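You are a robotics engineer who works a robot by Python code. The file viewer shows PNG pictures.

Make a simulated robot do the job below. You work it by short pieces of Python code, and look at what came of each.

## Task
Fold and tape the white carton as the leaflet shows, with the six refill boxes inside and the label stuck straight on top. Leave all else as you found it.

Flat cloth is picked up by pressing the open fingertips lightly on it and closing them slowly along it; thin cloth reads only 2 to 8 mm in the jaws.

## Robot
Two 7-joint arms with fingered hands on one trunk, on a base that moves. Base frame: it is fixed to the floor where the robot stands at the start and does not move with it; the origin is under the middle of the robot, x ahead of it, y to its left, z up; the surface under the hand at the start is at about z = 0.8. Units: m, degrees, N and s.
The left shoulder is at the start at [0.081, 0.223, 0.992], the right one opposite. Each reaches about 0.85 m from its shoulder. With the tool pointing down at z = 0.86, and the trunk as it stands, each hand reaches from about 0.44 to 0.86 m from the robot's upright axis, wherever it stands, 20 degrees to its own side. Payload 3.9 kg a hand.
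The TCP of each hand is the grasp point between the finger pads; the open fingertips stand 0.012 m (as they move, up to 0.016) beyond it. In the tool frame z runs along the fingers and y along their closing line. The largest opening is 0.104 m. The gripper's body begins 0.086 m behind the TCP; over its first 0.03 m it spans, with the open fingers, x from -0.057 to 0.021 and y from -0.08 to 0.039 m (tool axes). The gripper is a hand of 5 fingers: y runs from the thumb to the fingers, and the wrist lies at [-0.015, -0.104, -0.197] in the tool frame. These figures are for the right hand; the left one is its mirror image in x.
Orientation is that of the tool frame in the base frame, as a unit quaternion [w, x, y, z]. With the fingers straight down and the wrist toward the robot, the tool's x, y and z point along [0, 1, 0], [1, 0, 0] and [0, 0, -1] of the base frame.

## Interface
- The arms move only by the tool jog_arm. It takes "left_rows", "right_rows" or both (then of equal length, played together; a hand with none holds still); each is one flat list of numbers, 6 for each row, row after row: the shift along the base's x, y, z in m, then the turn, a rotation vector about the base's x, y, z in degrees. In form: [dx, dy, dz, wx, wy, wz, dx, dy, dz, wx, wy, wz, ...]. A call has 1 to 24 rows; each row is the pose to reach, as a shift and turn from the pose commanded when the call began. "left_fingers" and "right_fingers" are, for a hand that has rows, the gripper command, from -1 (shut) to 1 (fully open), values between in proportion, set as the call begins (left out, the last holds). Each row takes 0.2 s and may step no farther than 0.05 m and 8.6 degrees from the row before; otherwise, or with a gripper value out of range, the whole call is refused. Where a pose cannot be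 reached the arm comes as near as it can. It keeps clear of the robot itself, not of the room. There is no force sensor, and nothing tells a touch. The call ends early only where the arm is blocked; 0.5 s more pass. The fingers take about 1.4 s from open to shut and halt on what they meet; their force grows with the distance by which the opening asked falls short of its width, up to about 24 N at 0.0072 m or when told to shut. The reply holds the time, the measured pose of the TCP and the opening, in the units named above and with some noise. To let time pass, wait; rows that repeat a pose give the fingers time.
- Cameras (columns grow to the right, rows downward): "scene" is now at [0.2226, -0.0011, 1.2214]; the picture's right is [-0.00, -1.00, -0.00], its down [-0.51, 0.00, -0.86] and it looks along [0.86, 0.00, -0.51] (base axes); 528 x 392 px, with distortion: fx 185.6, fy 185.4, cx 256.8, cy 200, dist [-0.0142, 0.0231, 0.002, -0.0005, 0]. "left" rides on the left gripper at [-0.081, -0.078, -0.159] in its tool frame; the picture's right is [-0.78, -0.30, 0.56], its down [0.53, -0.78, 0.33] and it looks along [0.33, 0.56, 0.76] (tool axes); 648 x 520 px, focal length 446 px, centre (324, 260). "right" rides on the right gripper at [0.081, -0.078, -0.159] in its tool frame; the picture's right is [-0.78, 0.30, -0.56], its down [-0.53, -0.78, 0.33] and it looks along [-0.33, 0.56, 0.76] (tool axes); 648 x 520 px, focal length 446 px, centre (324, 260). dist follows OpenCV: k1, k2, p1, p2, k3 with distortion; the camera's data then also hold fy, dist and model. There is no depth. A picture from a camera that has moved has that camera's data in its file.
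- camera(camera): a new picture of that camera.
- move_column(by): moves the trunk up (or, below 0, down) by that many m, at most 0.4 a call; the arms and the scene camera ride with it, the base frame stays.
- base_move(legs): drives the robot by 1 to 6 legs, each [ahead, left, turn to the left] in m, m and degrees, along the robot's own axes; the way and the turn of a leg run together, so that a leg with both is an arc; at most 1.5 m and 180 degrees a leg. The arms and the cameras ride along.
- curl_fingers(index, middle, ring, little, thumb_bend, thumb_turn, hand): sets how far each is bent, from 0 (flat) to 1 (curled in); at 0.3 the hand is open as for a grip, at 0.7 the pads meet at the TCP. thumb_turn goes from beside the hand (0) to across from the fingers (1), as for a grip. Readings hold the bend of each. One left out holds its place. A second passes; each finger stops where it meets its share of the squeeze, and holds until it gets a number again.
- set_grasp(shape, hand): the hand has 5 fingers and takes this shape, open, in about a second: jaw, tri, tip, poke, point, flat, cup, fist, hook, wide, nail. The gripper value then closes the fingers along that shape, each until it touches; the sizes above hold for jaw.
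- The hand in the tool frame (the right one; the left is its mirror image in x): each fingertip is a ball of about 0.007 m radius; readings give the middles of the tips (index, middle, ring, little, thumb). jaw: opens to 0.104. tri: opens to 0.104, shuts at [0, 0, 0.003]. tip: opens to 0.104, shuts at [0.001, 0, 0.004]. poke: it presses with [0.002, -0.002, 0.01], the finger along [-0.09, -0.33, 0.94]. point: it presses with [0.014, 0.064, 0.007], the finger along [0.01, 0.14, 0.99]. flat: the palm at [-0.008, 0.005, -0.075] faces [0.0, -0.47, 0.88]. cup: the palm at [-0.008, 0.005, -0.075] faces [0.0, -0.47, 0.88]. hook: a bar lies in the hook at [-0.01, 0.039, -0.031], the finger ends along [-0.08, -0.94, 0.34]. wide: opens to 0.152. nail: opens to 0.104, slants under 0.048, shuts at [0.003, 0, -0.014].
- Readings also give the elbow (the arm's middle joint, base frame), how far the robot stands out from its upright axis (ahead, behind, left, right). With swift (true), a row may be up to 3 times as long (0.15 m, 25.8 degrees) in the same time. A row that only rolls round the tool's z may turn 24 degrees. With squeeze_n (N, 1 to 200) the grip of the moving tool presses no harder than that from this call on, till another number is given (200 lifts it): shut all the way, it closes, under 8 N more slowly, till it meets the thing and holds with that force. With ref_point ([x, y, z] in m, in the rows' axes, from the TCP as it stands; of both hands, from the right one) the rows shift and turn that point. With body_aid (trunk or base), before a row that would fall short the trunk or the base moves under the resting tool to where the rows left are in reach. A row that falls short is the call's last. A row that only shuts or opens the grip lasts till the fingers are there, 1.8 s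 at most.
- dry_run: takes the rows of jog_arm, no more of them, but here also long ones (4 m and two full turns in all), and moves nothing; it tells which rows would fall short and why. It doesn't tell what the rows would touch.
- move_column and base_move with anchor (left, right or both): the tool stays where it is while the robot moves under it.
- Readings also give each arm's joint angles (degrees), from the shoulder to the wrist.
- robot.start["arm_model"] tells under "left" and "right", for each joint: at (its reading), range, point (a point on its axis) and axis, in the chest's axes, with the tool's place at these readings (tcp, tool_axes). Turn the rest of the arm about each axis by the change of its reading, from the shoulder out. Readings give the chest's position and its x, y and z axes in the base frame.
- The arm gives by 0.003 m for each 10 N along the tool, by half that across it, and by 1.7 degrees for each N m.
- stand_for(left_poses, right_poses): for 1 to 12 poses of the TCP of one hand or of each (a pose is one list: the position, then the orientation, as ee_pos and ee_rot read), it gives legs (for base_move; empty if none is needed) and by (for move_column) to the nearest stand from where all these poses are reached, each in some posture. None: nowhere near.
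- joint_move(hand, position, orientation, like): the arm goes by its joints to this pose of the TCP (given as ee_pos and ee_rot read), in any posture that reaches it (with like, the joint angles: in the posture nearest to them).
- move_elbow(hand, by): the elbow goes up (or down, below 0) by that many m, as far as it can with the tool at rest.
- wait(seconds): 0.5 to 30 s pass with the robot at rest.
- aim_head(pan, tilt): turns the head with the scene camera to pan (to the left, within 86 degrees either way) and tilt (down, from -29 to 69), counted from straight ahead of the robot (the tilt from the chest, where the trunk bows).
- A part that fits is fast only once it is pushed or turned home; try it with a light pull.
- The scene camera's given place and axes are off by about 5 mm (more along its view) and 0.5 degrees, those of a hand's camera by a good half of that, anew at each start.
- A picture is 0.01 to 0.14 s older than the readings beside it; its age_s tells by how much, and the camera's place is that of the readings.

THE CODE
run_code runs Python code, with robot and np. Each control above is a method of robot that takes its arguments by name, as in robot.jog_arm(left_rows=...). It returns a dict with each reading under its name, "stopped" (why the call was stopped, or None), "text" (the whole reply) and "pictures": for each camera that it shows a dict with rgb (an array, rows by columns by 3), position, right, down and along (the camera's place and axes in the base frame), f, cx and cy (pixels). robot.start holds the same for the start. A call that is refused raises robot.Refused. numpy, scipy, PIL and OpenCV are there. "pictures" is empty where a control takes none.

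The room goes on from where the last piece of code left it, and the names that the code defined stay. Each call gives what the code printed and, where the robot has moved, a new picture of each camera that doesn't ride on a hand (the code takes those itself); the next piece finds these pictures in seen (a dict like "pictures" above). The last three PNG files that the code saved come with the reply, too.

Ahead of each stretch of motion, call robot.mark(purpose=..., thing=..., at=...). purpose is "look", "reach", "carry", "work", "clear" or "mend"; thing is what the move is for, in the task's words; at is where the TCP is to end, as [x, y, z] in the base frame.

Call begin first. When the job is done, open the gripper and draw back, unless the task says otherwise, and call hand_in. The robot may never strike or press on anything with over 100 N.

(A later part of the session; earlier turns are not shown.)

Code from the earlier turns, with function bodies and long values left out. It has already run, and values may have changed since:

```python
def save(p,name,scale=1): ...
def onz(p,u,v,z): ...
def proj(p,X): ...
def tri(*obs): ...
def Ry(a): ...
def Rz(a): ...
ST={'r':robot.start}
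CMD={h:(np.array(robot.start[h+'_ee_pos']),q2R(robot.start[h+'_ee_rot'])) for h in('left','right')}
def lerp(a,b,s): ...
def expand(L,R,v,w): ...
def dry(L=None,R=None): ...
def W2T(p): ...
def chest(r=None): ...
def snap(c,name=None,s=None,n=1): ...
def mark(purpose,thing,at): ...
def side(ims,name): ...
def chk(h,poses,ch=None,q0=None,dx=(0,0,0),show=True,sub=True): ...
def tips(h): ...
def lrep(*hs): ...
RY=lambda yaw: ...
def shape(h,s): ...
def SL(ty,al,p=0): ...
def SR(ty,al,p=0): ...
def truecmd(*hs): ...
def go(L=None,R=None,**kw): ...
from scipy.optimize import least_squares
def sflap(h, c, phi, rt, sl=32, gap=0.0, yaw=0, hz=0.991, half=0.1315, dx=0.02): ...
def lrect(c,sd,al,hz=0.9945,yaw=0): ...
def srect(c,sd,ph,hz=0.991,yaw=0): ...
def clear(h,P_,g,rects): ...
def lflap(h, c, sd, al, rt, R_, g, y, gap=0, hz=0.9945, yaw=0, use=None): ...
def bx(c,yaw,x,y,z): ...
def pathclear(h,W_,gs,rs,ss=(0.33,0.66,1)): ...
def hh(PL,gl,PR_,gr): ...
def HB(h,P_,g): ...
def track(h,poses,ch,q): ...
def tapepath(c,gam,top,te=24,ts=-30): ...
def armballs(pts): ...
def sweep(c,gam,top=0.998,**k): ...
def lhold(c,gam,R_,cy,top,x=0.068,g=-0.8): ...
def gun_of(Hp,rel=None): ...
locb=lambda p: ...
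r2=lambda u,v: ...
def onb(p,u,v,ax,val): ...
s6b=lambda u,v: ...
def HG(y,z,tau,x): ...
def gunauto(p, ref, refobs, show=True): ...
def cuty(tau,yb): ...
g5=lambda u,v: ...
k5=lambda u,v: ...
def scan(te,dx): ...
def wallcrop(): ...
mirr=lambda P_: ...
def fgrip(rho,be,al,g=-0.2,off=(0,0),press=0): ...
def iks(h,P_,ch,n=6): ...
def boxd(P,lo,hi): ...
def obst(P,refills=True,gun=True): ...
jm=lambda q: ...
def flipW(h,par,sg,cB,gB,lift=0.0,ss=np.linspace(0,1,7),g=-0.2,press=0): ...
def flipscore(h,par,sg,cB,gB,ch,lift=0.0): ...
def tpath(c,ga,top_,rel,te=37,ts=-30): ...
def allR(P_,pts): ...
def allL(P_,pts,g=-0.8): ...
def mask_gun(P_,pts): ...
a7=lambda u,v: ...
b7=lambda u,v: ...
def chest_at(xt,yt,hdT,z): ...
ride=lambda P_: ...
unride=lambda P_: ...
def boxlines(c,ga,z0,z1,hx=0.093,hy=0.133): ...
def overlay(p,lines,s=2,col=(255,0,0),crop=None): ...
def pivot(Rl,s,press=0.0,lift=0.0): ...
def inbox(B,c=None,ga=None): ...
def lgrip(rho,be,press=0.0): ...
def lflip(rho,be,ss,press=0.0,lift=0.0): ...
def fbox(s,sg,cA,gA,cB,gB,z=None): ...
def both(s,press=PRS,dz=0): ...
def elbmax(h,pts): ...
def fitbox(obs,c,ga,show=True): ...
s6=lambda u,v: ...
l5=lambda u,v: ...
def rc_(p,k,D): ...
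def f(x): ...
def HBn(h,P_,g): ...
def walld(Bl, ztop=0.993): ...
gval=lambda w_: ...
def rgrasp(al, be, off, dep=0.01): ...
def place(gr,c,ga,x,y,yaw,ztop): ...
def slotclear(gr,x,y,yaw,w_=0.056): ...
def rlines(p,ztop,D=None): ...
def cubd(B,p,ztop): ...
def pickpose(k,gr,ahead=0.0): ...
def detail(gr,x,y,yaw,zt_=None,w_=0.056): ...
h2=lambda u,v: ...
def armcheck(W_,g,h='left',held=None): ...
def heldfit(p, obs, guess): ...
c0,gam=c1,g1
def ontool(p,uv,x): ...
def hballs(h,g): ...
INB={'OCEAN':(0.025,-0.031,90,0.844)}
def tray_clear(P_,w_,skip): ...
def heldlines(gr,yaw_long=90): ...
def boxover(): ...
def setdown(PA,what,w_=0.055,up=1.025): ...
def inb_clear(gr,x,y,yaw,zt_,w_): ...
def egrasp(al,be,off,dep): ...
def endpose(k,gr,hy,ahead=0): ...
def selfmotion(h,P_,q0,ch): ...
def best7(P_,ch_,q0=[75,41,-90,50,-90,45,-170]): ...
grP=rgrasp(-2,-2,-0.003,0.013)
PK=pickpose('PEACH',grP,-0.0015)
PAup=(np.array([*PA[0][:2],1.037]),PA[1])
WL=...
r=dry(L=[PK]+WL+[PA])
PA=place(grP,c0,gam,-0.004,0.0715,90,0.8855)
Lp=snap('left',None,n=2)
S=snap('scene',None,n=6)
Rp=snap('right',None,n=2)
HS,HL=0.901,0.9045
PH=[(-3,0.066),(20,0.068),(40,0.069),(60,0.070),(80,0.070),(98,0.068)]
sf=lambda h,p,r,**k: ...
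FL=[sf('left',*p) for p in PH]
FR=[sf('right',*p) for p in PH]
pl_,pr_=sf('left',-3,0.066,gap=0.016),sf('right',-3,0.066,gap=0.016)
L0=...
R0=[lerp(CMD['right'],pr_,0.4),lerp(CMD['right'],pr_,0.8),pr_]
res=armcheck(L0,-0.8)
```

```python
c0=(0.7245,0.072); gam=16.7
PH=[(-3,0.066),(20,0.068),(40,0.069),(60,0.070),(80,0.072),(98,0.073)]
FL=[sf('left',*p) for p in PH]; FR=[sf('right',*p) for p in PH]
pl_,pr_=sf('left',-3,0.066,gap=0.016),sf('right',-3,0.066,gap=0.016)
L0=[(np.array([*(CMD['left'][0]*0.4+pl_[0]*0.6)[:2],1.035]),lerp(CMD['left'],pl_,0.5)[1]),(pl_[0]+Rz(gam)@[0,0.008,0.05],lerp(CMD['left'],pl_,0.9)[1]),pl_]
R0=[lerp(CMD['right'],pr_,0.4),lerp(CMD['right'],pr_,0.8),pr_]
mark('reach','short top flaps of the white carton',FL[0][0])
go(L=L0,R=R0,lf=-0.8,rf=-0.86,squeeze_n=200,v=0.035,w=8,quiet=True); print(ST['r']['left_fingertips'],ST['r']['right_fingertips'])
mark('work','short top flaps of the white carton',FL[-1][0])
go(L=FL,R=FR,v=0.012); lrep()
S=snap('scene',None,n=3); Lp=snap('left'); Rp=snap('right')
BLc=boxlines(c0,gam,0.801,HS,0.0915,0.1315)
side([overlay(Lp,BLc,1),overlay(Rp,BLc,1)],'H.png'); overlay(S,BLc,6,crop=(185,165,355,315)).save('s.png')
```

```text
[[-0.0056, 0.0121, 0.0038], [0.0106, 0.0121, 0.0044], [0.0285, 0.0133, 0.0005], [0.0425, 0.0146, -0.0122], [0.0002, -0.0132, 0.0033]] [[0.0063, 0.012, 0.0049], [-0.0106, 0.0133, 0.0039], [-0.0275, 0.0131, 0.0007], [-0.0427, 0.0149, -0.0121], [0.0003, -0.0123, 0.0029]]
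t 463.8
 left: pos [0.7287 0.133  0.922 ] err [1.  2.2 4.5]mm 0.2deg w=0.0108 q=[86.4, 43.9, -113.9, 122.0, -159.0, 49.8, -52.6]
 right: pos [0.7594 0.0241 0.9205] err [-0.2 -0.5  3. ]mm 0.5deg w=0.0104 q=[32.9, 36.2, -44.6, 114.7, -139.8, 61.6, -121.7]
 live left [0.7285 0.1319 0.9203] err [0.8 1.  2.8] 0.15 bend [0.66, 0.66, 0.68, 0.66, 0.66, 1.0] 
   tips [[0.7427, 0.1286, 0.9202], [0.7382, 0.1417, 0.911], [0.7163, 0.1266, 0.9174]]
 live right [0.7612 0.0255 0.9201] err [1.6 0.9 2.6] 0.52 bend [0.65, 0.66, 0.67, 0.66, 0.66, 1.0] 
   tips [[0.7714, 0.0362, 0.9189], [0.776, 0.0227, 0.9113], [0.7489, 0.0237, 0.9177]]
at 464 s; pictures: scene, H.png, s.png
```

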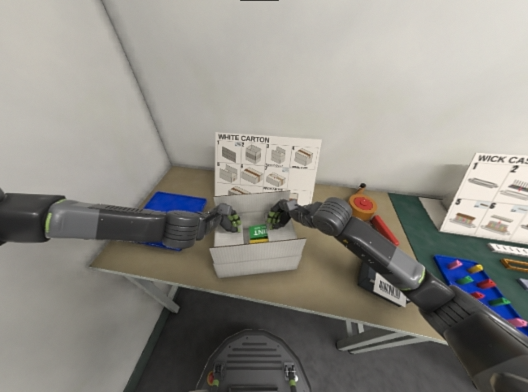

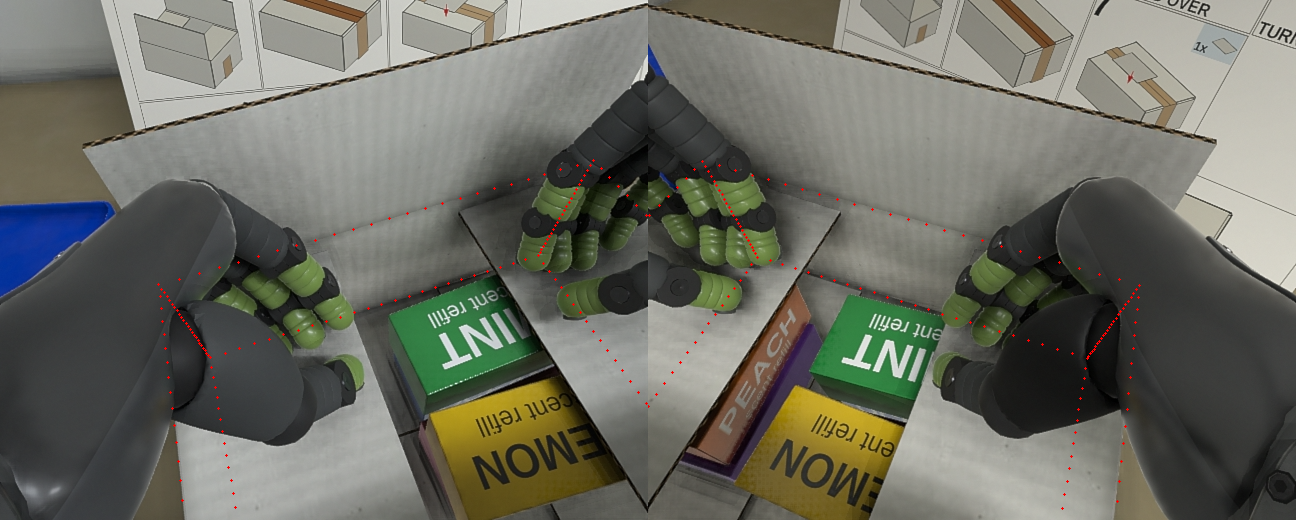

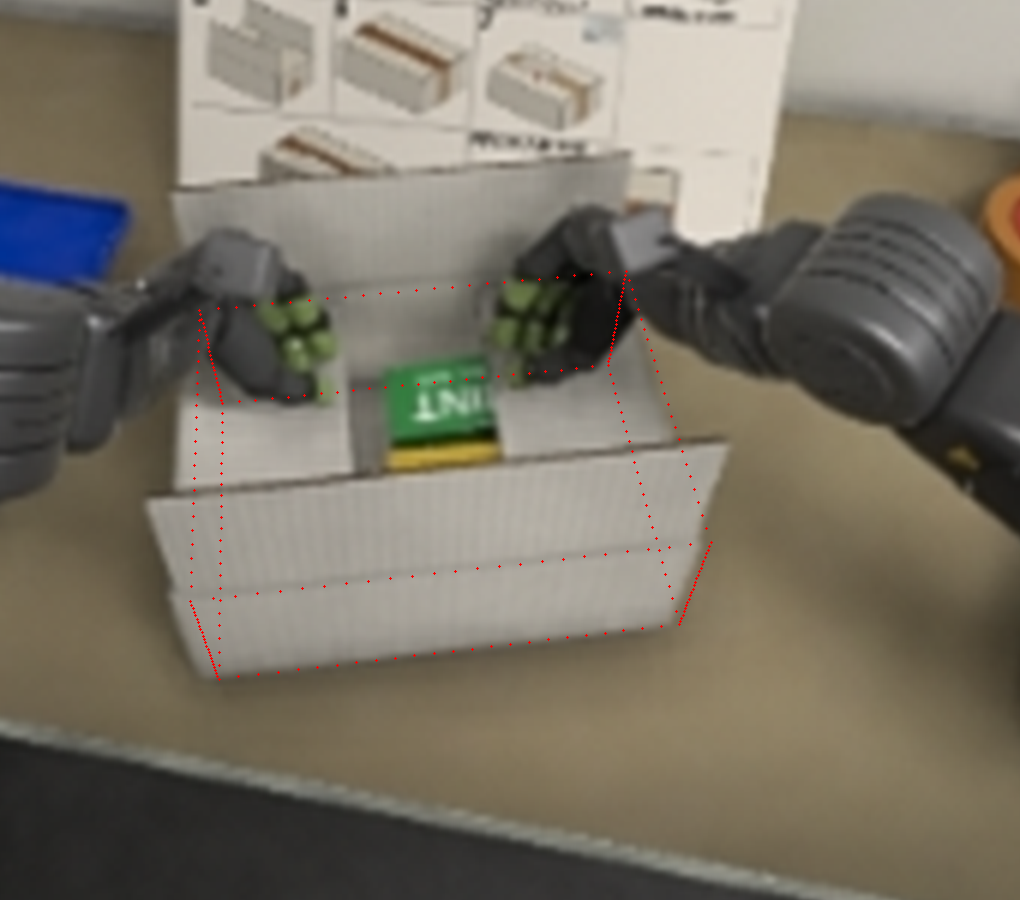

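```python
DZ=HL-0.9945
def rects(an,af,pl,pr): return dict(near=lrect(c0,-1,an,HL,gam),far=lrect(c0,1,af,HL,gam),sl=srect(c0,1,pl,HS,gam),sr=srect(c0,-1,pr,HS,gam))
RS=RY(gam+83); GW=1.75
WL=[(bx(c0,gam,0.02,0.074,0.985),SL(gam,28)),(bx(c0,gam,0.035,0.04,1.005),Rz(gam+45)@SL(0,10)),(bx(c0,gam,0.048,0,0.985),RS)]
Rn=lambda al:SR(gam-8,25,38-al*0.25)
rn=lambda al,gap=0,rt=0.066:lflap('right',c0,-1,al,rt,Rn(al),-0.8,-0.055,gap=gap,hz=HL,yaw=gam)
N0=rn(0,0.012)
WRr=[(bx(c0,gam,0.015,-0.076,0.99),SR(gam,30)),(bx(c0,gam,-0.05,-0.085,1.03),SR(gam-4,28,15)),(N0[0]+Rz(gam)@[-0.012,-0.008,0.06],Rn(0)),N0]
pathclear('left',WL,[-0.8]*4,rects(0,-5,52,52),ss=(0.5,1)); pathclear('right',WRr,[-0.8]*5,rects(0,-5,52,52),ss=(0.5,1))
print([hh(a,-0.8,b,-0.8) for a,b in zip(WL,WRr)])
hp=(bx(c0,gam,0.048,0,0.895),RS)
NF=[rn(a_) for a_ in(0,15,30,45,60,75,90)]
for a_,p in zip((0,15,30,45,60,75,90),NF): print(a_,locb(p[0]),clear('right',p,-0.8,rects(a_,-5,98,98)),'| L',clear('left',hp,GW,rects(a_,-5,98,98)),hh(hp,GW,p,-0.8))
_=chk('left',WL+[hp]); _=chk('right',WRr+NF[::2]); _=dry(L=WL+[WL[-1]]+[hp]*7,R=WRr+NF)
```

```text
l 0 0.5 near:57(tmcp) far:37(lpip) sl:-8(rtip) sr:110(itip)
l 0 1 near:67(tmcp) far:41(rpip) sl:18(mtip) sr:122(itip)
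l 1 0.5 near:80(tmcp) far:42(idip) sl:22(mtip) sr:109(ttip)
l 1 1 near:97(ltip) far:40(idip) sl:33(mtip) sr:93(ttip)
l 2 0.5 near:91(ltip) far:33(idip) sl:31(rtip) sr:67(tip_)
l 2 1 near:89(ldip) far:31(idip) sl:43(mdip) sr:44(tip_)
r 0 0.5 near:55(tmcp) far:39(lpip) sl:111(itip) sr:-6(rtip)
r 0 1 near:64(tmcp) far:46(rpip) sl:125(itip) sr:23(mtip)
r 1 0.5 near:41(tip_) far:90(mdip) sl:137(itip) sr:42(ttip)
r 1 1 near:33(tip_) far:129(mdip) sl:148(ttip) sr:61(ttip)
r 2 0.5 near:18(rtip) far:174(mtip) sl:137(ttip) sr:57(ttip)
r 2 1 near:37(mtip) far:218(itip) sl:137(ttip) sr:70(mtip)
r 3 0.5 near:19(itip) far:209(itip) sl:122(ttip) sr:42(mtip)
r 3 1 near:12(itip) far:200(itip) sl:111(itip) sr:20(mtip)
['hands 119 (cam,cam)', 'hands 44 (wrist,cam)', 'hands 119 (p4,idip)']
0 [-0.1134 -0.0572  0.965 ] near:0(itip) far:188(itip) sl:111(ttip) sr:58(rtip) | L near:79(p4) far:16(ipip) sl:0(mtip) sr:3(ttip) hands 85 (p4,idip)
15 [-0.0968 -0.0576  0.9659] near:-0(mtip) far:171(itip) sl:109(ttip) sr:55(rtip) | L near:57(p2) far:16(ipip) sl:0(mtip) sr:3(ttip) hands 69 (p4,idip)
30 [-0.0819 -0.0579  0.9633] near:0(mtip) far:156(idip) sl:107(ttip) sr:52(rtip) | L near:37(p2) far:16(ipip) sl:0(mtip) sr:3(ttip) hands 55 (p4,idip)
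45 [-0.0679 -0.0583  0.9572] near:0(mtip) far:140(idip) sl:104(ttip) sr:45(rtip) | L near:19(lmcp) far:16(ipip) sl:0(mtip) sr:3(ttip) hands 42 (p4,ipip)
60 [-0.0561 -0.0586  0.9486] near:-0(rtip) far:126(idip) sl:101(ttip) sr:36(rtip) | L near:12(lmcp) far:16(ipip) sl:0(mtip) sr:3(ttip) hands 32 (p4,ipip)
75 [-0.0464 -0.059   0.9375] near:-0(rtip) far:115(idip) sl:97(ttip) sr:24(rtip) | L near:12(ldip) far:16(ipip) sl:0(mtip) sr:3(ttip) hands 27 (p4,ipip)
90 [-0.0395 -0.0594  0.9236] near:-0(rtip) far:106(idip) sl:93(ttip) sr:10(rtip) | L near:21(ltip) far:16(ipip) sl:0(mtip) sr:3(ttip) hands 29 (p4,imcp)
l 0 [  82   49  -95  127 -142   61  -73] err 0mm 0.0deg elbow [0.46 0.49 1.18] wrist [0.59 0.22 1.15]
l 1 [ 108   12 -113  106 -107   92  -31] err 0mm 0.0deg elbow [0.58 0.32 1.31] wrist [0.65 0.05 1.2 ]
l 2 [ 103   -8 -117   66  -80  104  -22] err 0mm 0.0deg elbow [0.6  0.21 1.28] wrist [ 0.77 -0.02  1.18]
l 3 [  90  -10 -117   61  -90  101  -21] err 0mm 0.0deg elbow [0.61 0.21 1.21] wrist [ 0.77 -0.02  1.09]
r 0 [  51   46  -55  119 -129   63 -113] err 0mm 0.0deg elbow [ 0.58 -0.41  1.08] wrist [ 0.69 -0.13  1.15]
r 1 [  47   51  -55  141 -153   74  -92] err 12mm 1.4deg elbow [ 0.56 -0.43  1.08] wrist [ 0.59 -0.14  1.17]
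r 2 [ 107   -3 -144  141 -161  112    2] err 84mm 2.7deg elbow [ 0.66 -0.13  1.3 ] wrist [ 0.48 -0.06  1.07]
r 3 [ 103   -3 -144  141 -161  112    1] err 44mm 7.3deg elbow [ 0.67 -0.14  1.27] wrist [ 0.47 -0.06  1.06]
r 4 [ 103   -2 -144  141 -161  112    1] err 36mm 6.8deg elbow [ 0.67 -0.14  1.28] wrist [ 0.47 -0.06  1.06]
r 5 [ 106    0 -144  141 -161  107    0] err 18mm 5.2deg elbow [ 0.67 -0.15  1.29] wrist [ 0.48 -0.06  1.07]
r 6 [ 112    6 -144  139 -161   89   -6] err 17mm 6.3deg elbow [ 0.67 -0.19  1.32] wrist [ 0.52 -0.06  1.09]
r 7 [ 112   13 -144  133 -161   72  -15] err 16mm 7.3deg elbow [ 0.67 -0.23  1.32] wrist [ 0.56 -0.06  1.09]
right hand would fall short: row 3, 4, 5, 6, 7, 8, 9, 10, 11 (row 3: joint 4 at its end (1 is at the shoulder); short by 0.092 m and 25.0 degrees; another posture of the arm reaches the last pose; with body_aid the robot looks for a place from which the rows are in reach)
left fingertips at the last pose, as now bent (base frame): [[0.769, -0.133, 0.891], [0.752, -0.132, 0.891], [0.736, -0.131, 0.896], [0.721, -0.125, 0.907], [0.759, -0.158, 0.892]]
right fingertips at the last pose, as now bent (base frame): [[0.688, -0.201, 0.925], [0.685, -0.216, 0.918], [0.68, -0.231, 0.915], [0.678, -0.251, 0.919], [0.662, -0.2, 0.917]]
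at 464 s; pictures: scene
```

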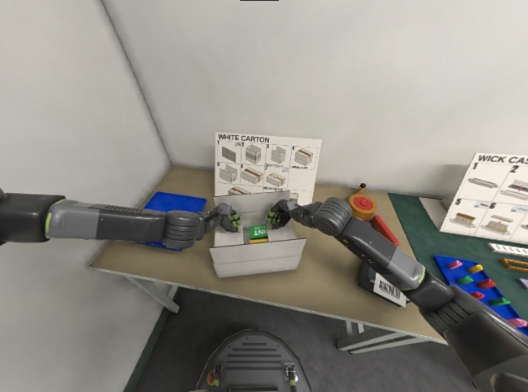

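```python
ch=chest(); qr=np.array(ST['r']['right_joint angles'])
for ty,sl,p0,p1 in((0,30,10,10),(0,45,10,10),(15,35,15,10),(25,30,20,10),(0,55,20,10),(10,50,25,15),(0,40,0,0),(20,45,10,5),(-10,45,5,5)):
    Rn=lambda al:SR(gam+ty,sl,p0+(p1-p0)*al/90)
    NF=[rn(a_,0,0.058+0.008*a_/90) for a_ in(0,30,60,90)]; N0=rn(0,0.012,0.058)
    W_=[(bx(c0,gam,0.015,-0.076,0.99),SR(gam,30)),(bx(c0,gam,-0.05,-0.085,1.03),Rn(0)),(N0[0]+Rz(gam)@[-0.01,-0.005,0.06],Rn(0)),N0]+NF
    o=track('right',W_,ch,qr)
    print((ty,sl,p0,p1),round(max(k[1] for k in o),1),round(min(jm(k[0]) for k in o)),o[3][0].round().astype(int),[clear('right',p,-0.8,{'n':lrect(c0,-1,a_,HL,gam)})[2:] for a_,p in zip((0,30,60,90),NF)],min(int(hh(hp,GW,p,-0.8).split()[1]) for p in NF),round(obst(HB('right',NF[-1],-0.8))['label'],3))
```

```text
(0, 30, 10, 10) 70.1 3 [   3   36  -26  141 -153   67 -125] ['0(mpip)', '0(rdip)', '-0(rtip)', '-0(rtip)'] 27 0.197
(0, 45, 10, 10) 54.3 3 [ -13   36  -15  141 -143   50 -129] ['0(mpip)', '-0(rdip)', '0(ltip)', '-0(ltip)'] 32 0.16
(15, 35, 15, 10) 50.2 3 [  -4   51  -24  141 -138   44 -133] ['0(lpip)', '-0(ldip)', '0(rtip)', '-0(rtip)'] 25 0.174
(25, 30, 20, 10) 46.1 3 [   0   59  -30  141 -138   34 -137] ['0(lpip)', '0(ldip)', '-0(rtip)', '-0(rtip)'] 17 0.181
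(0, 55, 20, 10) 49.0 3 [ -26   22   -9  141 -146   38 -138] ['0(mdip)', '0(ldip)', '-0(ltip)', '-0(ltip)'] 33 0.136
(10, 50, 25, 15) 43.6 3 [ -24   31  -12  141 -144   34 -139] ['-0(rpip)', '-0(ldip)', '0(ltip)', '-0(ltip)'] 31 0.136
(0, 40, 0, 0) 42.4 3 [   6   50  -27  141 -135   57 -118] ['0(mpip)', '-0(lpip)', '0(rtip)', '-0(rtip)'] 27 0.186
(20, 45, 10, 5) 21.7 3 [  17   70  -48  140 -130   25 -121] ['0(lpip)', '-0(lpip)', '-0(ltip)', '-0(ltip)'] 23 0.159
(-10, 45, 5, 5) 66.2 3 [ -13   28  -13  141 -148   58 -127] ['-0(ipip)', '0(rdip)', '-0(rtip)', '-0(ltip)'] 33 0.175
at 464 s; pictures: none, as the robot has not moved
```

```python
def Rn2(al,ty,sl,k,p0): return Rz(gam)@Ry(k*al+p0)@Rz(ty)@SR(0,sl)
for ty,sl,k,p0 in((-25,80,1,8),(-25,80,0.5,8),(-25,70,0.4,0),(-20,65,0.3,0),(-30,65,0.3,0),(-15,70,0.5,0),(-25,60,0,0),(-10,70,0.2,-10),(0,65,0.2,-10)):
    Rn=lambda al:Rn2(al,ty,sl,k,p0)
    rn=lambda al,gap=0,rt=0.064:lflap('right',c0,-1,al,rt,Rn(al),-0.8,-0.08,gap=gap,hz=HL,yaw=gam)
    NF=[rn(a_) for a_ in(0,30,60,90)]; N0=rn(0,0.012)
    W_=[(bx(c0,gam,0.01,-0.10,0.975),SR(gam,40)),(bx(c0,gam,-0.03,-0.17,0.98),Rn(0)),(N0[0]+Rz(gam)@[0,-0.08,0],Rn(0)),N0]+NF
    o=track('right',W_,ch,qr); ob={}
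    for P_,k_ in zip(W_,o):
        for a,b in obst(np.vstack([HBn('right',P_,-0.8),armballs(k_[2])])).items(): ob[a]=min(ob.get(a,9),round(float(b),3))
    print((ty,sl,k,p0),round(max(k[1] for k in o),1),round(min(jm(k[0]) for k in o)),o[3][0].round().astype(int),o[-1][0].round().astype(int),[clear('right',p,-0.8,{'n':lrect(c0,-1,a_,HL,gam)})[2:] for a_,p in zip((0,30,60,90),NF)],min(int(hh(hp,GW,p,-0.8).split()[1]) for p in NF),ob['label'],ob['table'])
```

```text
(-25, 80, 1, 8) 0.1 4 [ -32   22   -4  140 -135   33 -120] [ 63  41 -71  92 -79  85 -56] ['0(idip)', '-0(idip)', '0(idip)', '-0(idip)'] 12 0.079 0.101
(-25, 80, 0.5, 8) 0.1 4 [ -32   22   -4  140 -135   33 -120] [  22   41  -31  124 -125   74  -65] ['0(idip)', '0(mdip)', '-0(rdip)', '-0(ldip)'] 23 0.079 0.102
(-25, 70, 0.4, 0) 4.0 3 [ -31   20   -3  141 -138   35 -129] [  16   39  -27  128 -135   72  -78] ['0(idip)', '0(rdip)', '-0(ldip)', '-0(ldip)'] 33 0.088 0.106
(-20, 65, 0.3, 0) 8.0 3 [ -27   27   -4  141 -136   39 -126] [  11   36  -21  127 -133   68  -93] ['-0(ipip)', '0(rdip)', '0(ldip)', '-0(ldip)'] 44 0.094 0.107
(-30, 65, 0.3, 0) 20.3 3 [ -32   10   -3  141 -144   40 -133] [   9   30  -22  132 -149   77  -85] ['0(idip)', '-0(mdip)', '-0(rtip)', '-0(ltip)'] 45 0.094 0.107
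(-15, 70, 0.5, 0) 0.1 5 [ -27   41   -8  139 -129   26 -123] [  26   46  -35  118 -112   67  -84] ['-0(ipip)', '-0(rdip)', '0(ldip)', '-0(ldip)'] 21 0.087 0.102
(-25, 60, 0, 0) 24.8 3 [ -27   18   -3  141 -142   45 -130] [  -9   17  -10  132 -152   52 -120] ['-0(idip)', '0(rdip)', '0(ltip)', '-0(ltip)'] 52 0.1 0.107
(-10, 70, 0.2, -10) 10.4 3 [ -28   36   -5  133  -97   24 -164] [   4   46  -25  122 -118   33 -117] ['0(mpip)', '0(ldip)', '-0(ldip)', '-0(ltip)'] 49 0.076 0.107
(0, 65, 0.2, -10) 11.6 3 [ -24   35    0  133  -96   40 -166] [  14   50  -31  116  -99   37 -134] ['0(rpip)', '0(ldip)', '-0(ldip)', '-0(ltip)'] 48 0.09 0.107
at 464 s; pictures: none, as the robot has not moved
```

```python
Rn=lambda al:Rn2(al,-20,78,0.5,4)
rn=lambda al,gap=0,rt=0.064:lflap('right',c0,-1,al,rt,Rn(al),-0.8,-0.078,gap=gap,hz=HL,yaw=gam)
N0=rn(0,0.010); NF=[rn(a_) for a_ in(0,15,30,45,60,75,90)]
WRr=[(bx(c0,gam,0.015,-0.085,0.972),SR(gam,38)),(bx(c0,gam,-0.03,-0.17,0.975),SR(gam-10,62)),(N0[0]+Rz(gam)@[0.005,-0.085,0.003],Rn(0)),N0]
WL=[(bx(c0,gam,0.02,0.08,0.98),SL(gam,28)),(bx(c0,gam,0.035,0.05,1.005),Rz(gam+40)@SL(0,10)),(bx(c0,gam,0.045,0.01,0.995),RY(gam+72)),(bx(c0,gam,0.048,0,0.985),RS)]
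pathclear('right',WRr,[-0.8]*5,rects(0,-5,52,52),ss=(0.33,0.66,1))
P_=expand(WL,WRr,0.035,8); print([hh(a,-0.8,b,-0.8).split()[1] for a,b in zip(P_['left'],P_['right'])])
r=dry(L=WL+[WL[-1]]+[hp]*6,R=WRr+NF)
if 'fall short' not in r['text']:
    mark('reach','near long top flap of the white carton',N0[0])
    go(L=WL,R=WRr,v=[0.02,0.035,0.035,0.03],w=8)
    mark('reach','short top flaps of the white carton',hp[0])
    shape('left','wide'); truecmd('left')
    S=snap('scene',None,n=3); Lp=snap('left'); Rp=snap('right')
    side([overlay(Lp,BLc,1),overlay(Rp,BLc,1)],'H.png'); overlay(S,BLc,6,crop=(185,165,355,315)).save('s.png')
```

```text
r 0 0.33 near:48(neck) far:37(lpip) sl:112(itip) sr:-10(tip_)
r 0 0.66 near:54(tmcp) far:40(rpip) sl:120(itip) sr:-8(mtip)
r 0 1 near:55(tmcp) far:43(rpip) sl:131(itip) sr:12(mtip)
r 1 0.33 near:41(tmcp) far:62(ipip) sl:160(itip) sr:29(mtip)
r 1 0.66 near:42(tip_) far:85(idip) sl:189(itip) sr:46(rtip)
r 1 1 near:49(tip_) far:109(idip) sl:217(ttip) sr:62(rtip)
r 2 0.33 near:30(ttip) far:138(idip) sl:214(ttip) sr:58(rtip)
r 2 0.66 near:25(ttip) far:169(idip) sl:212(ttip) sr:53(rtip)
r 2 1 near:33(itip) far:200(idip) sl:215(ttip) sr:55(rtip)
r 3 0.33 near:14(itip) far:197(idip) sl:188(ttip) sr:41(rtip)
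r 3 0.66 near:9(idip) far:197(idip) sl:161(ttip) sr:30(rtip)
r 3 1 near:10(ipip) far:199(ipip) sl:134(itip) sr:24(rdip)
['108', '135', '147', '157', '166', '173', '181', '189', '181', '177', '177', '182', '192', '176', '164', '144']
every row is in reach
left fingertips at the last pose, as now bent (base frame): [[0.769, -0.133, 0.891], [0.752, -0.132, 0.891], [0.736, -0.131, 0.896], [0.721, -0.125, 0.907], [0.759, -0.158, 0.892]]
right fingertips at the last pose, as now bent (base frame): [[0.686, -0.225, 0.939], [0.672, -0.228, 0.929], [0.658, -0.234, 0.922], [0.647, -0.249, 0.915], [0.665, -0.218, 0.954]]
t 468.6
 left: pos [0.7709 0.0869 0.9857] err [0.4 1.1 0.7]mm 0.3deg w=0.011 q=[95.0, -4.9, -104.3, 67.1, -93.0, 113.2, -21.1]
 right: pos [ 0.6237 -0.04    0.9645] err [ 0.9  2.1 -0.2]mm 0.3deg w=0.011 q=[-29.7, 31.7, -7.2, 137.5, -128.4, 25.2, -124.0]
t 469.5 None [0.15, 0.18, 0.17, 0.06, 0.0, 1.0] [[-0.0064, 0.0826, -0.0138], [0.0109, 0.0801, -0.0114], [0.0271, 0.0769, -0.0121], [0.0472, 0.0738, -0.0322], [0.0012, -0.0833, -0.0132]]
left cmd shift [-0.4  0.1  0.1] 5
at 470 s; pictures: scene, H.png, s.png
```

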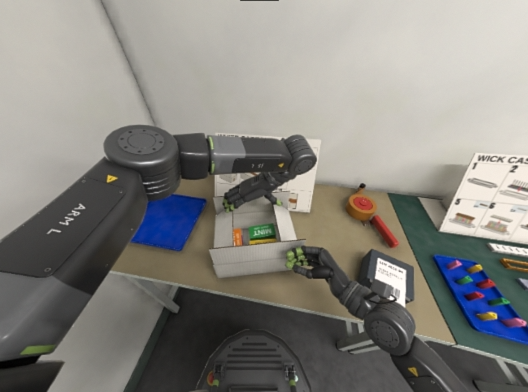

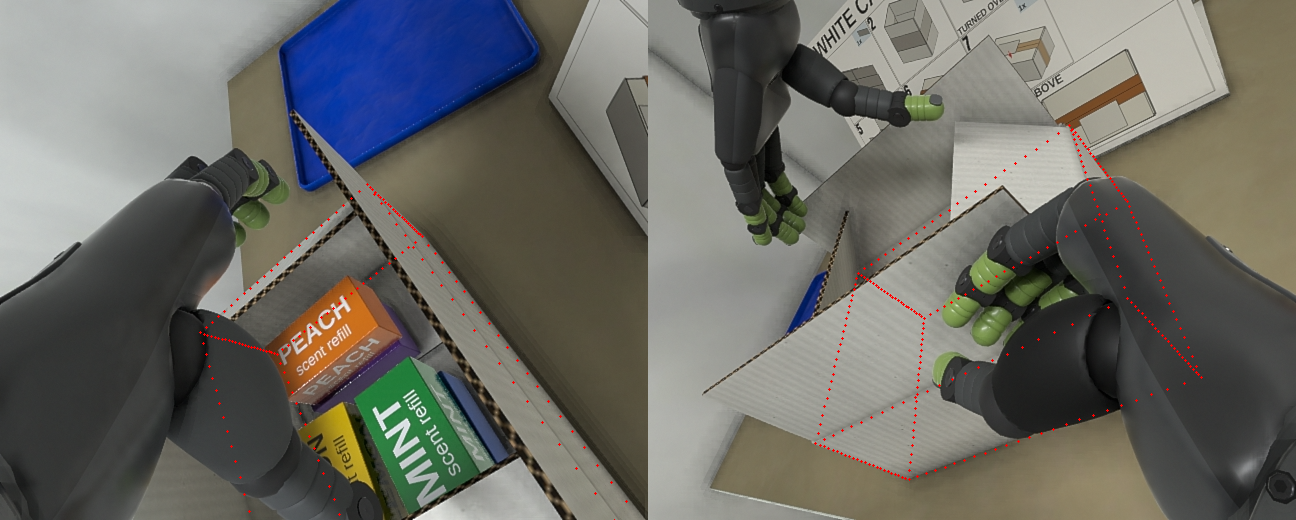

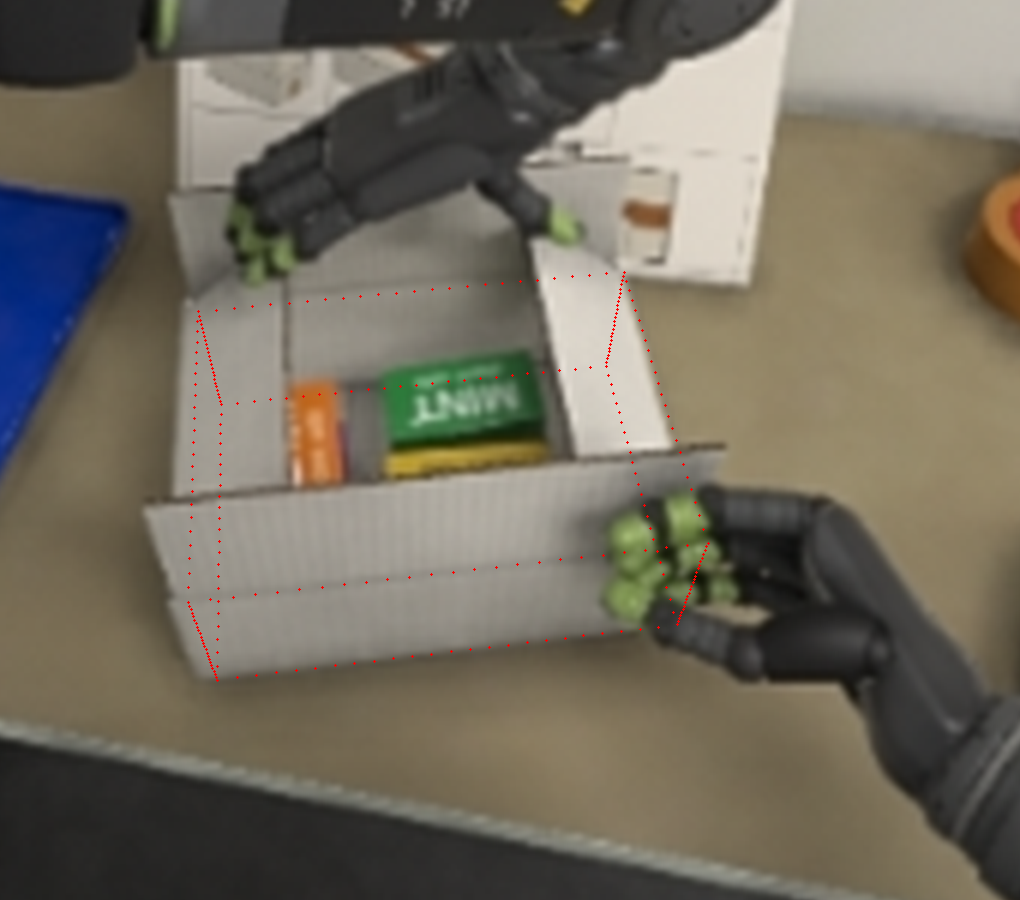

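```python
for nm_,a,b in(('left tip',(352,200),(198,210)),('right tip',(521,457),(306,122))):
    P,e=tri((Lp,*a),(Rp,*b)); l=locb(P); print(nm_,l,e,'phi',np.degrees(np.arctan2(0.1315-abs(l[1]),l[2]-HS)).round(1))
print('near flap corners',onb(Rp,1003-648,187,0,-0.0915),onb(Rp,704-648,392,0,-0.0915))
print([locb(t).tolist() for t in tips('left')])
```

```text
left tip [0.088  0.0716 0.9648] [0.001, 0.001] phi 43.2
right tip [ 0.0853 -0.0669  0.9652] [0.0019, 0.0019] phi 45.2
near flap corners [-0.0915 -0.1247  0.9959] [-0.0915  0.1218  0.9949]
[[0.065, 0.0821, 0.9998], [0.0475, 0.0818, 0.9974], [0.031, 0.0805, 0.9982], [0.0107, 0.0798, 1.0183], [0.0374, -0.0816, 0.9986]]
at 470 s; pictures: none, as the robot has not moved
```

```python
c0=tuple(bx(c0,gam,0,0.001,0)[:2])
hp=(bx(c0,gam,0.049,0.001,0.892),RS)
mark('work','short top flaps of the white carton',hp[0])
go(L=[(bx(c0,gam,0.049,0.001,0.955),RS),hp],v=[0.016,0.011]); lrep('left'); print([locb(t).tolist() for t in tips('left')])
Lp=snap('left'); Rp=snap('right'); side([overlay(Lp,BLc,1),overlay(Rp,BLc,1)],'H.png')
```

```text
t 471.6
 left: pos [0.7707 0.0868 0.8965] err [-0.2 -1.2  4.5]mm 0.5deg w=0.1517 q=[81.8, -5.9, -102.6, 61.8, -105.9, 110.5, -22.0]
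 live left [0.7705 0.0885 0.8956] err [-0.3  0.5  3.6] 0.3 bend [0.14, 0.15, 0.13, 0.0, 0.0, 1.0] 
   tips [[0.7631, 0.1709, 0.9098], [0.7463, 0.1693, 0.9099], [0.7833, 0.0057, 0.9117]]
[[0.065, 0.081, 0.911], [0.0485, 0.0842, 0.9111], [0.0314, 0.0859, 0.9152], [0.0124, 0.0821, 0.9349], [0.0371, -0.0832, 0.9122]]
at 472 s; pictures: scene, H.png
```

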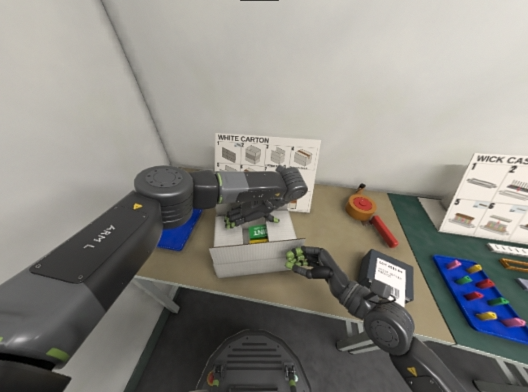

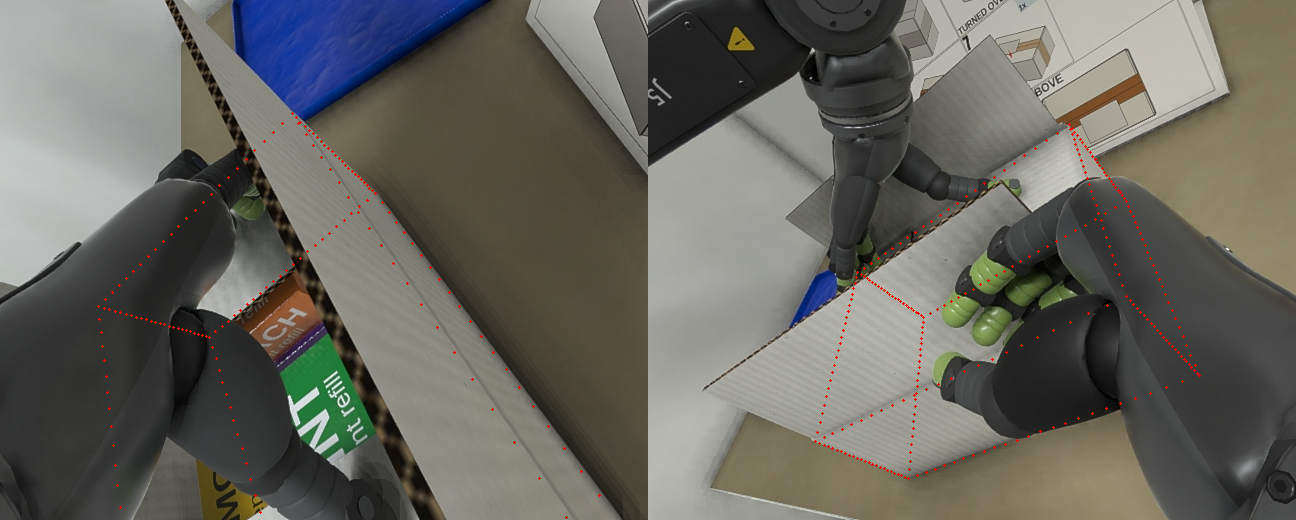

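```python
hp=(hp[0]-[0,0,0.003],RS)
NF=[rn(a_) for a_ in(0,15,30,45,60)]
mark('work','near long top flap of the white carton',rn(90)[0])
go(L=[hp],R=NF,v=0.009,w=5); lrep(); print([locb(t).tolist() for t in tips('left')],[locb(t).tolist() for t in tips('right')])
S=snap('scene',None,n=3); Lp=snap('left'); Rp=snap('right')
side([overlay(Lp,BLc,1),overlay(Rp,BLc,1)],'H.png'); overlay(S,BLc,6,crop=(185,165,355,315)).save('s.png')
```

```text
t 474.3
 left: pos [0.7702 0.0888 0.8934] err [-0.7  0.8  4.4]mm 0.4deg w=0.1516 q=[81.6, -5.9, -102.7, 61.4, -106.1, 110.0, -22.0]
 right: pos [ 0.6854 -0.0227  0.9624] err [-2.3 -1.2  1.2]mm 1.0deg w=0.0102 q=[-0.5, 25.2, -9.0, 132.9, -134.2, 72.9, -92.2]
 live left [0.7713 0.0886 0.8926] err [0.5 0.6 3.6] 0.31 bend [0.14, 0.16, 0.13, 0.0, 0.0, 1.0] 
   tips [[0.7634, 0.1711, 0.9064], [0.7462, 0.1694, 0.9053], [0.7858, 0.006, 0.9079]]
 live right [ 0.6868 -0.0216  0.963 ] err [-0.9 -0.1  1.9] 0.88 bend [0.67, 0.65, 0.66, 0.66, 0.66, 1.0] 
   tips [[0.6993, -0.017, 0.9602], [0.6921, -0.0233, 0.9465], [0.6762, -0.0174, 0.9686]]
[[0.0647, 0.0832, 0.9076], [0.0477, 0.0865, 0.9065], [0.031, 0.088, 0.9116], [0.0119, 0.0842, 0.9313], [0.0387, -0.0814, 0.9083]] [[-0.0513, -0.0798, 0.9595], [-0.0601, -0.0837, 0.9459], [-0.0715, -0.0898, 0.9339], [-0.0812, -0.105, 0.9261], [-0.0735, -0.0734, 0.968]]
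at 474 s; pictures: scene, H.png, s.png
```

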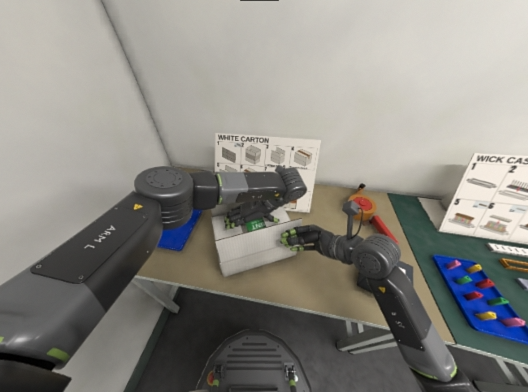

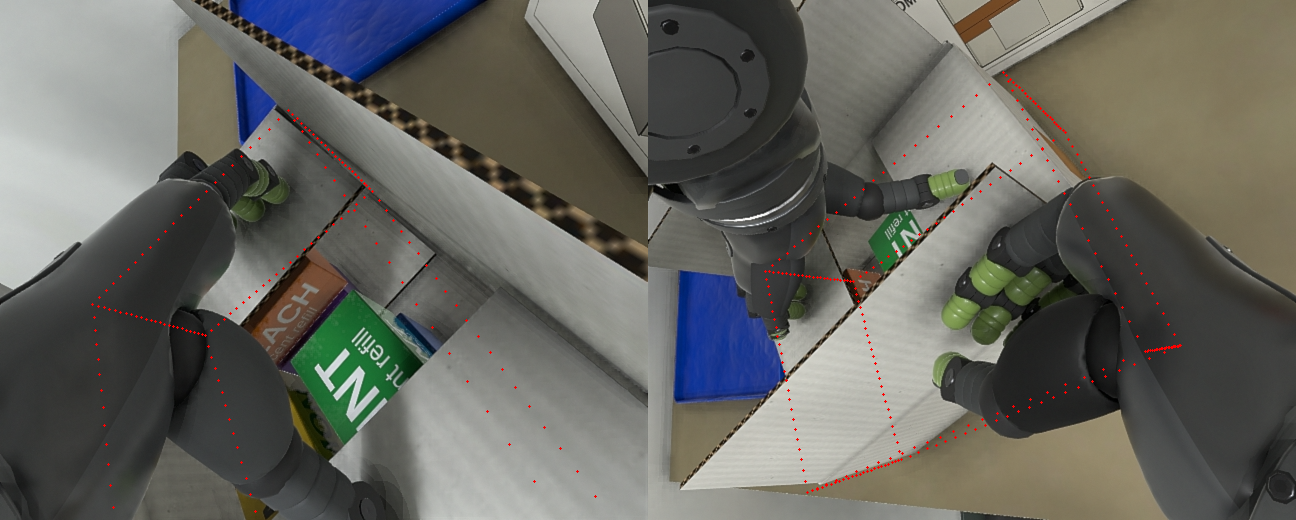

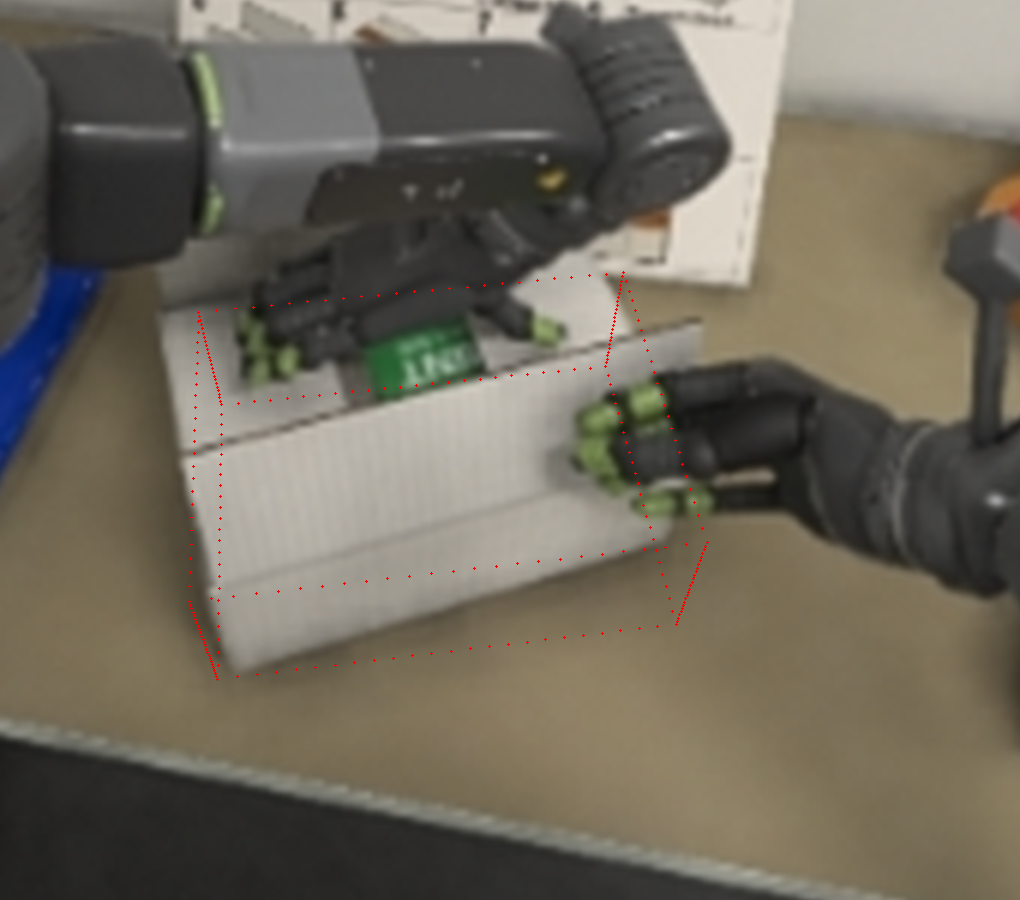

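```python
Lp=snap('left',None,n=2); Rp=snap('right',None,n=2); S=snap('scene',None,n=6)
save(Lp,'l.png',2); save(Rp,'r.png',2)
cS,gS=fitbox([(S,s6(212,594),(-0.093,0.133,0.904),1),(S,s6(238,675),(-0.093,0.133,0.801),1),(S,s6(162,314),(0.093,0.133,0.903),1),(S,s6(600,276),(0.093,-0.133,0.903),1)],c0,gam)
```

```text
box [ 0.7313  0.0752 21.328 ] res mm [ -7.2   6.2  -6.8   6.5  12.1  -0.2   2.9 -18. ]
at 474 s; pictures: l.png, r.png
```

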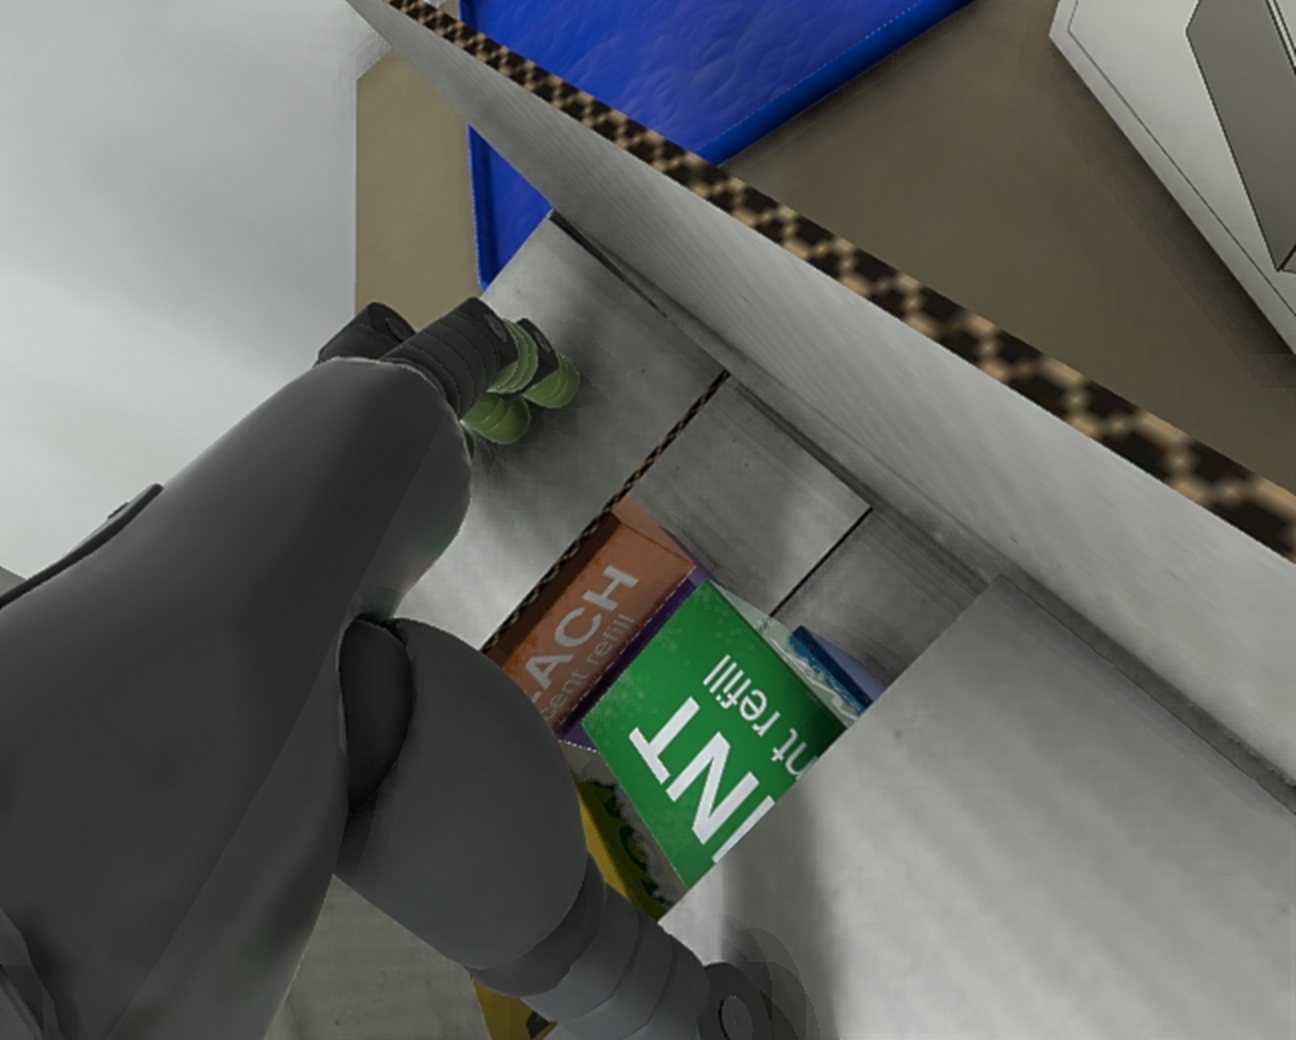

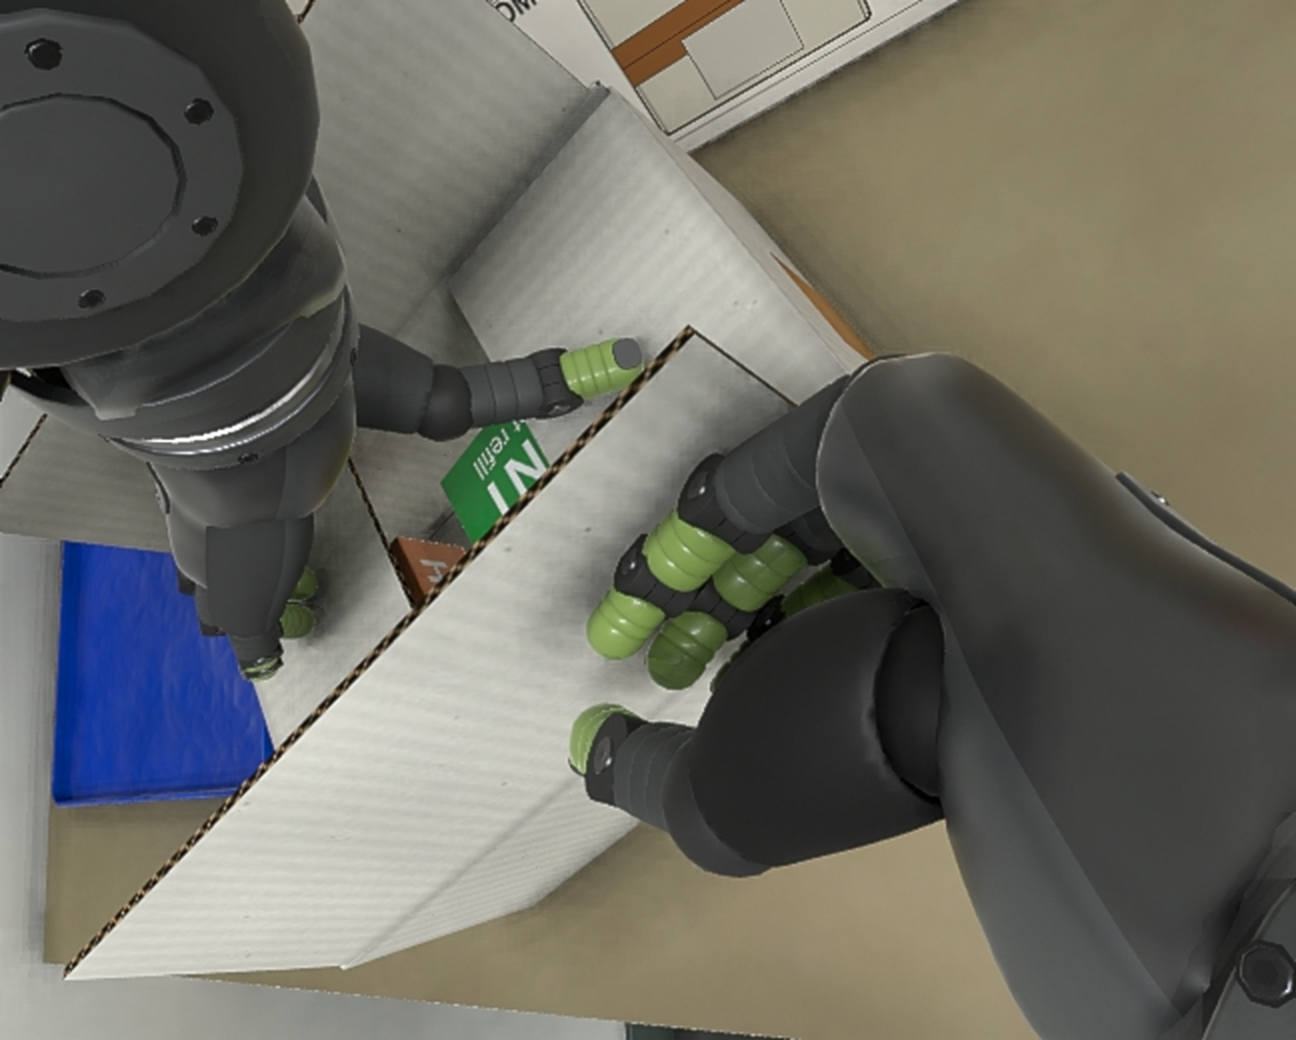

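```python
c1,g1=fitbox([(Rp,h2(600,86),(0.092,-0.132,0.903),1),(Rp,h2(345,967),(-0.092,0.131,0.904),1),(Lp,h2(553,212),(0.088,0.131,0.902),1),(Lp,h2(872,510),(0.088,0.042,0.808),0.7)],(0.745,0.07),26)
c0,gam=c1,g1
def flapang(p,uv,sd,y):
    f=lambda a:proj(p,bx(c0,gam,sd*(0.0915-0.089*np.sin(np.radians(a[0]))),y,HL+0.089*np.cos(np.radians(a[0]))))-np.array(uv)
    s=least_squares(f,[20.]); return s.x[0].round(1),s.fun.round(1)
print('near',flapang(Rp,h2(689,328),-1,-0.126),flapang(Rp,h2(66,977),-1,0.124))
print('corners',[bx(c0,gam,x,y,0)[:2].round(3).tolist() for x,y in((0.093,-0.133),(-0.093,0.133),(0.093,0.133),(-0.093,-0.133))],'leaflet foot',onz(Rp,*h2(690,153),0.8),onz(Rp,*h2(955,0),0.8))
print('L',[locb(t).tolist() for t in tips('left')]); print('R',[locb(t).tolist() for t in tips('right')])
BLc=boxlines(c0,gam,0.801,HS,0.0915,0.1315); side([overlay(Lp,BLc,1),overlay(Rp,BLc,1)],'H.png'); overlay(S,BLc,6,crop=(185,165,355,315)).save('s.png')
```

```text
box [ 0.7478  0.0797 27.5917] res mm [ 3.3 -2.7 -0.1  1.3 -2.8 -1.9 -0.9 -4. ]
near (np.float64(17.3), array([ 6.1, -3.7])) (np.float64(12.8), array([3.8, 0.2]))
corners [[0.892, 0.005], [0.604, 0.155], [0.769, 0.241], [0.727, -0.081]] leaflet foot [0.9289 0.03   0.8   ] [ 0.9379 -0.0916  0.8   ]
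L [[0.0552, 0.0744, 0.9076], [0.0391, 0.0809, 0.9065], [0.023, 0.0855, 0.9116], [0.0036, 0.0853, 0.9313], [-0.0014, -0.0824, 0.9083]]
R [[-0.0895, -0.0637, 0.9595], [-0.0989, -0.0659, 0.9459], [-0.1112, -0.0698, 0.9339], [-0.1236, -0.0829, 0.9261], [-0.1101, -0.0533, 0.968]]
at 474 s; pictures: H.png, s.png
```

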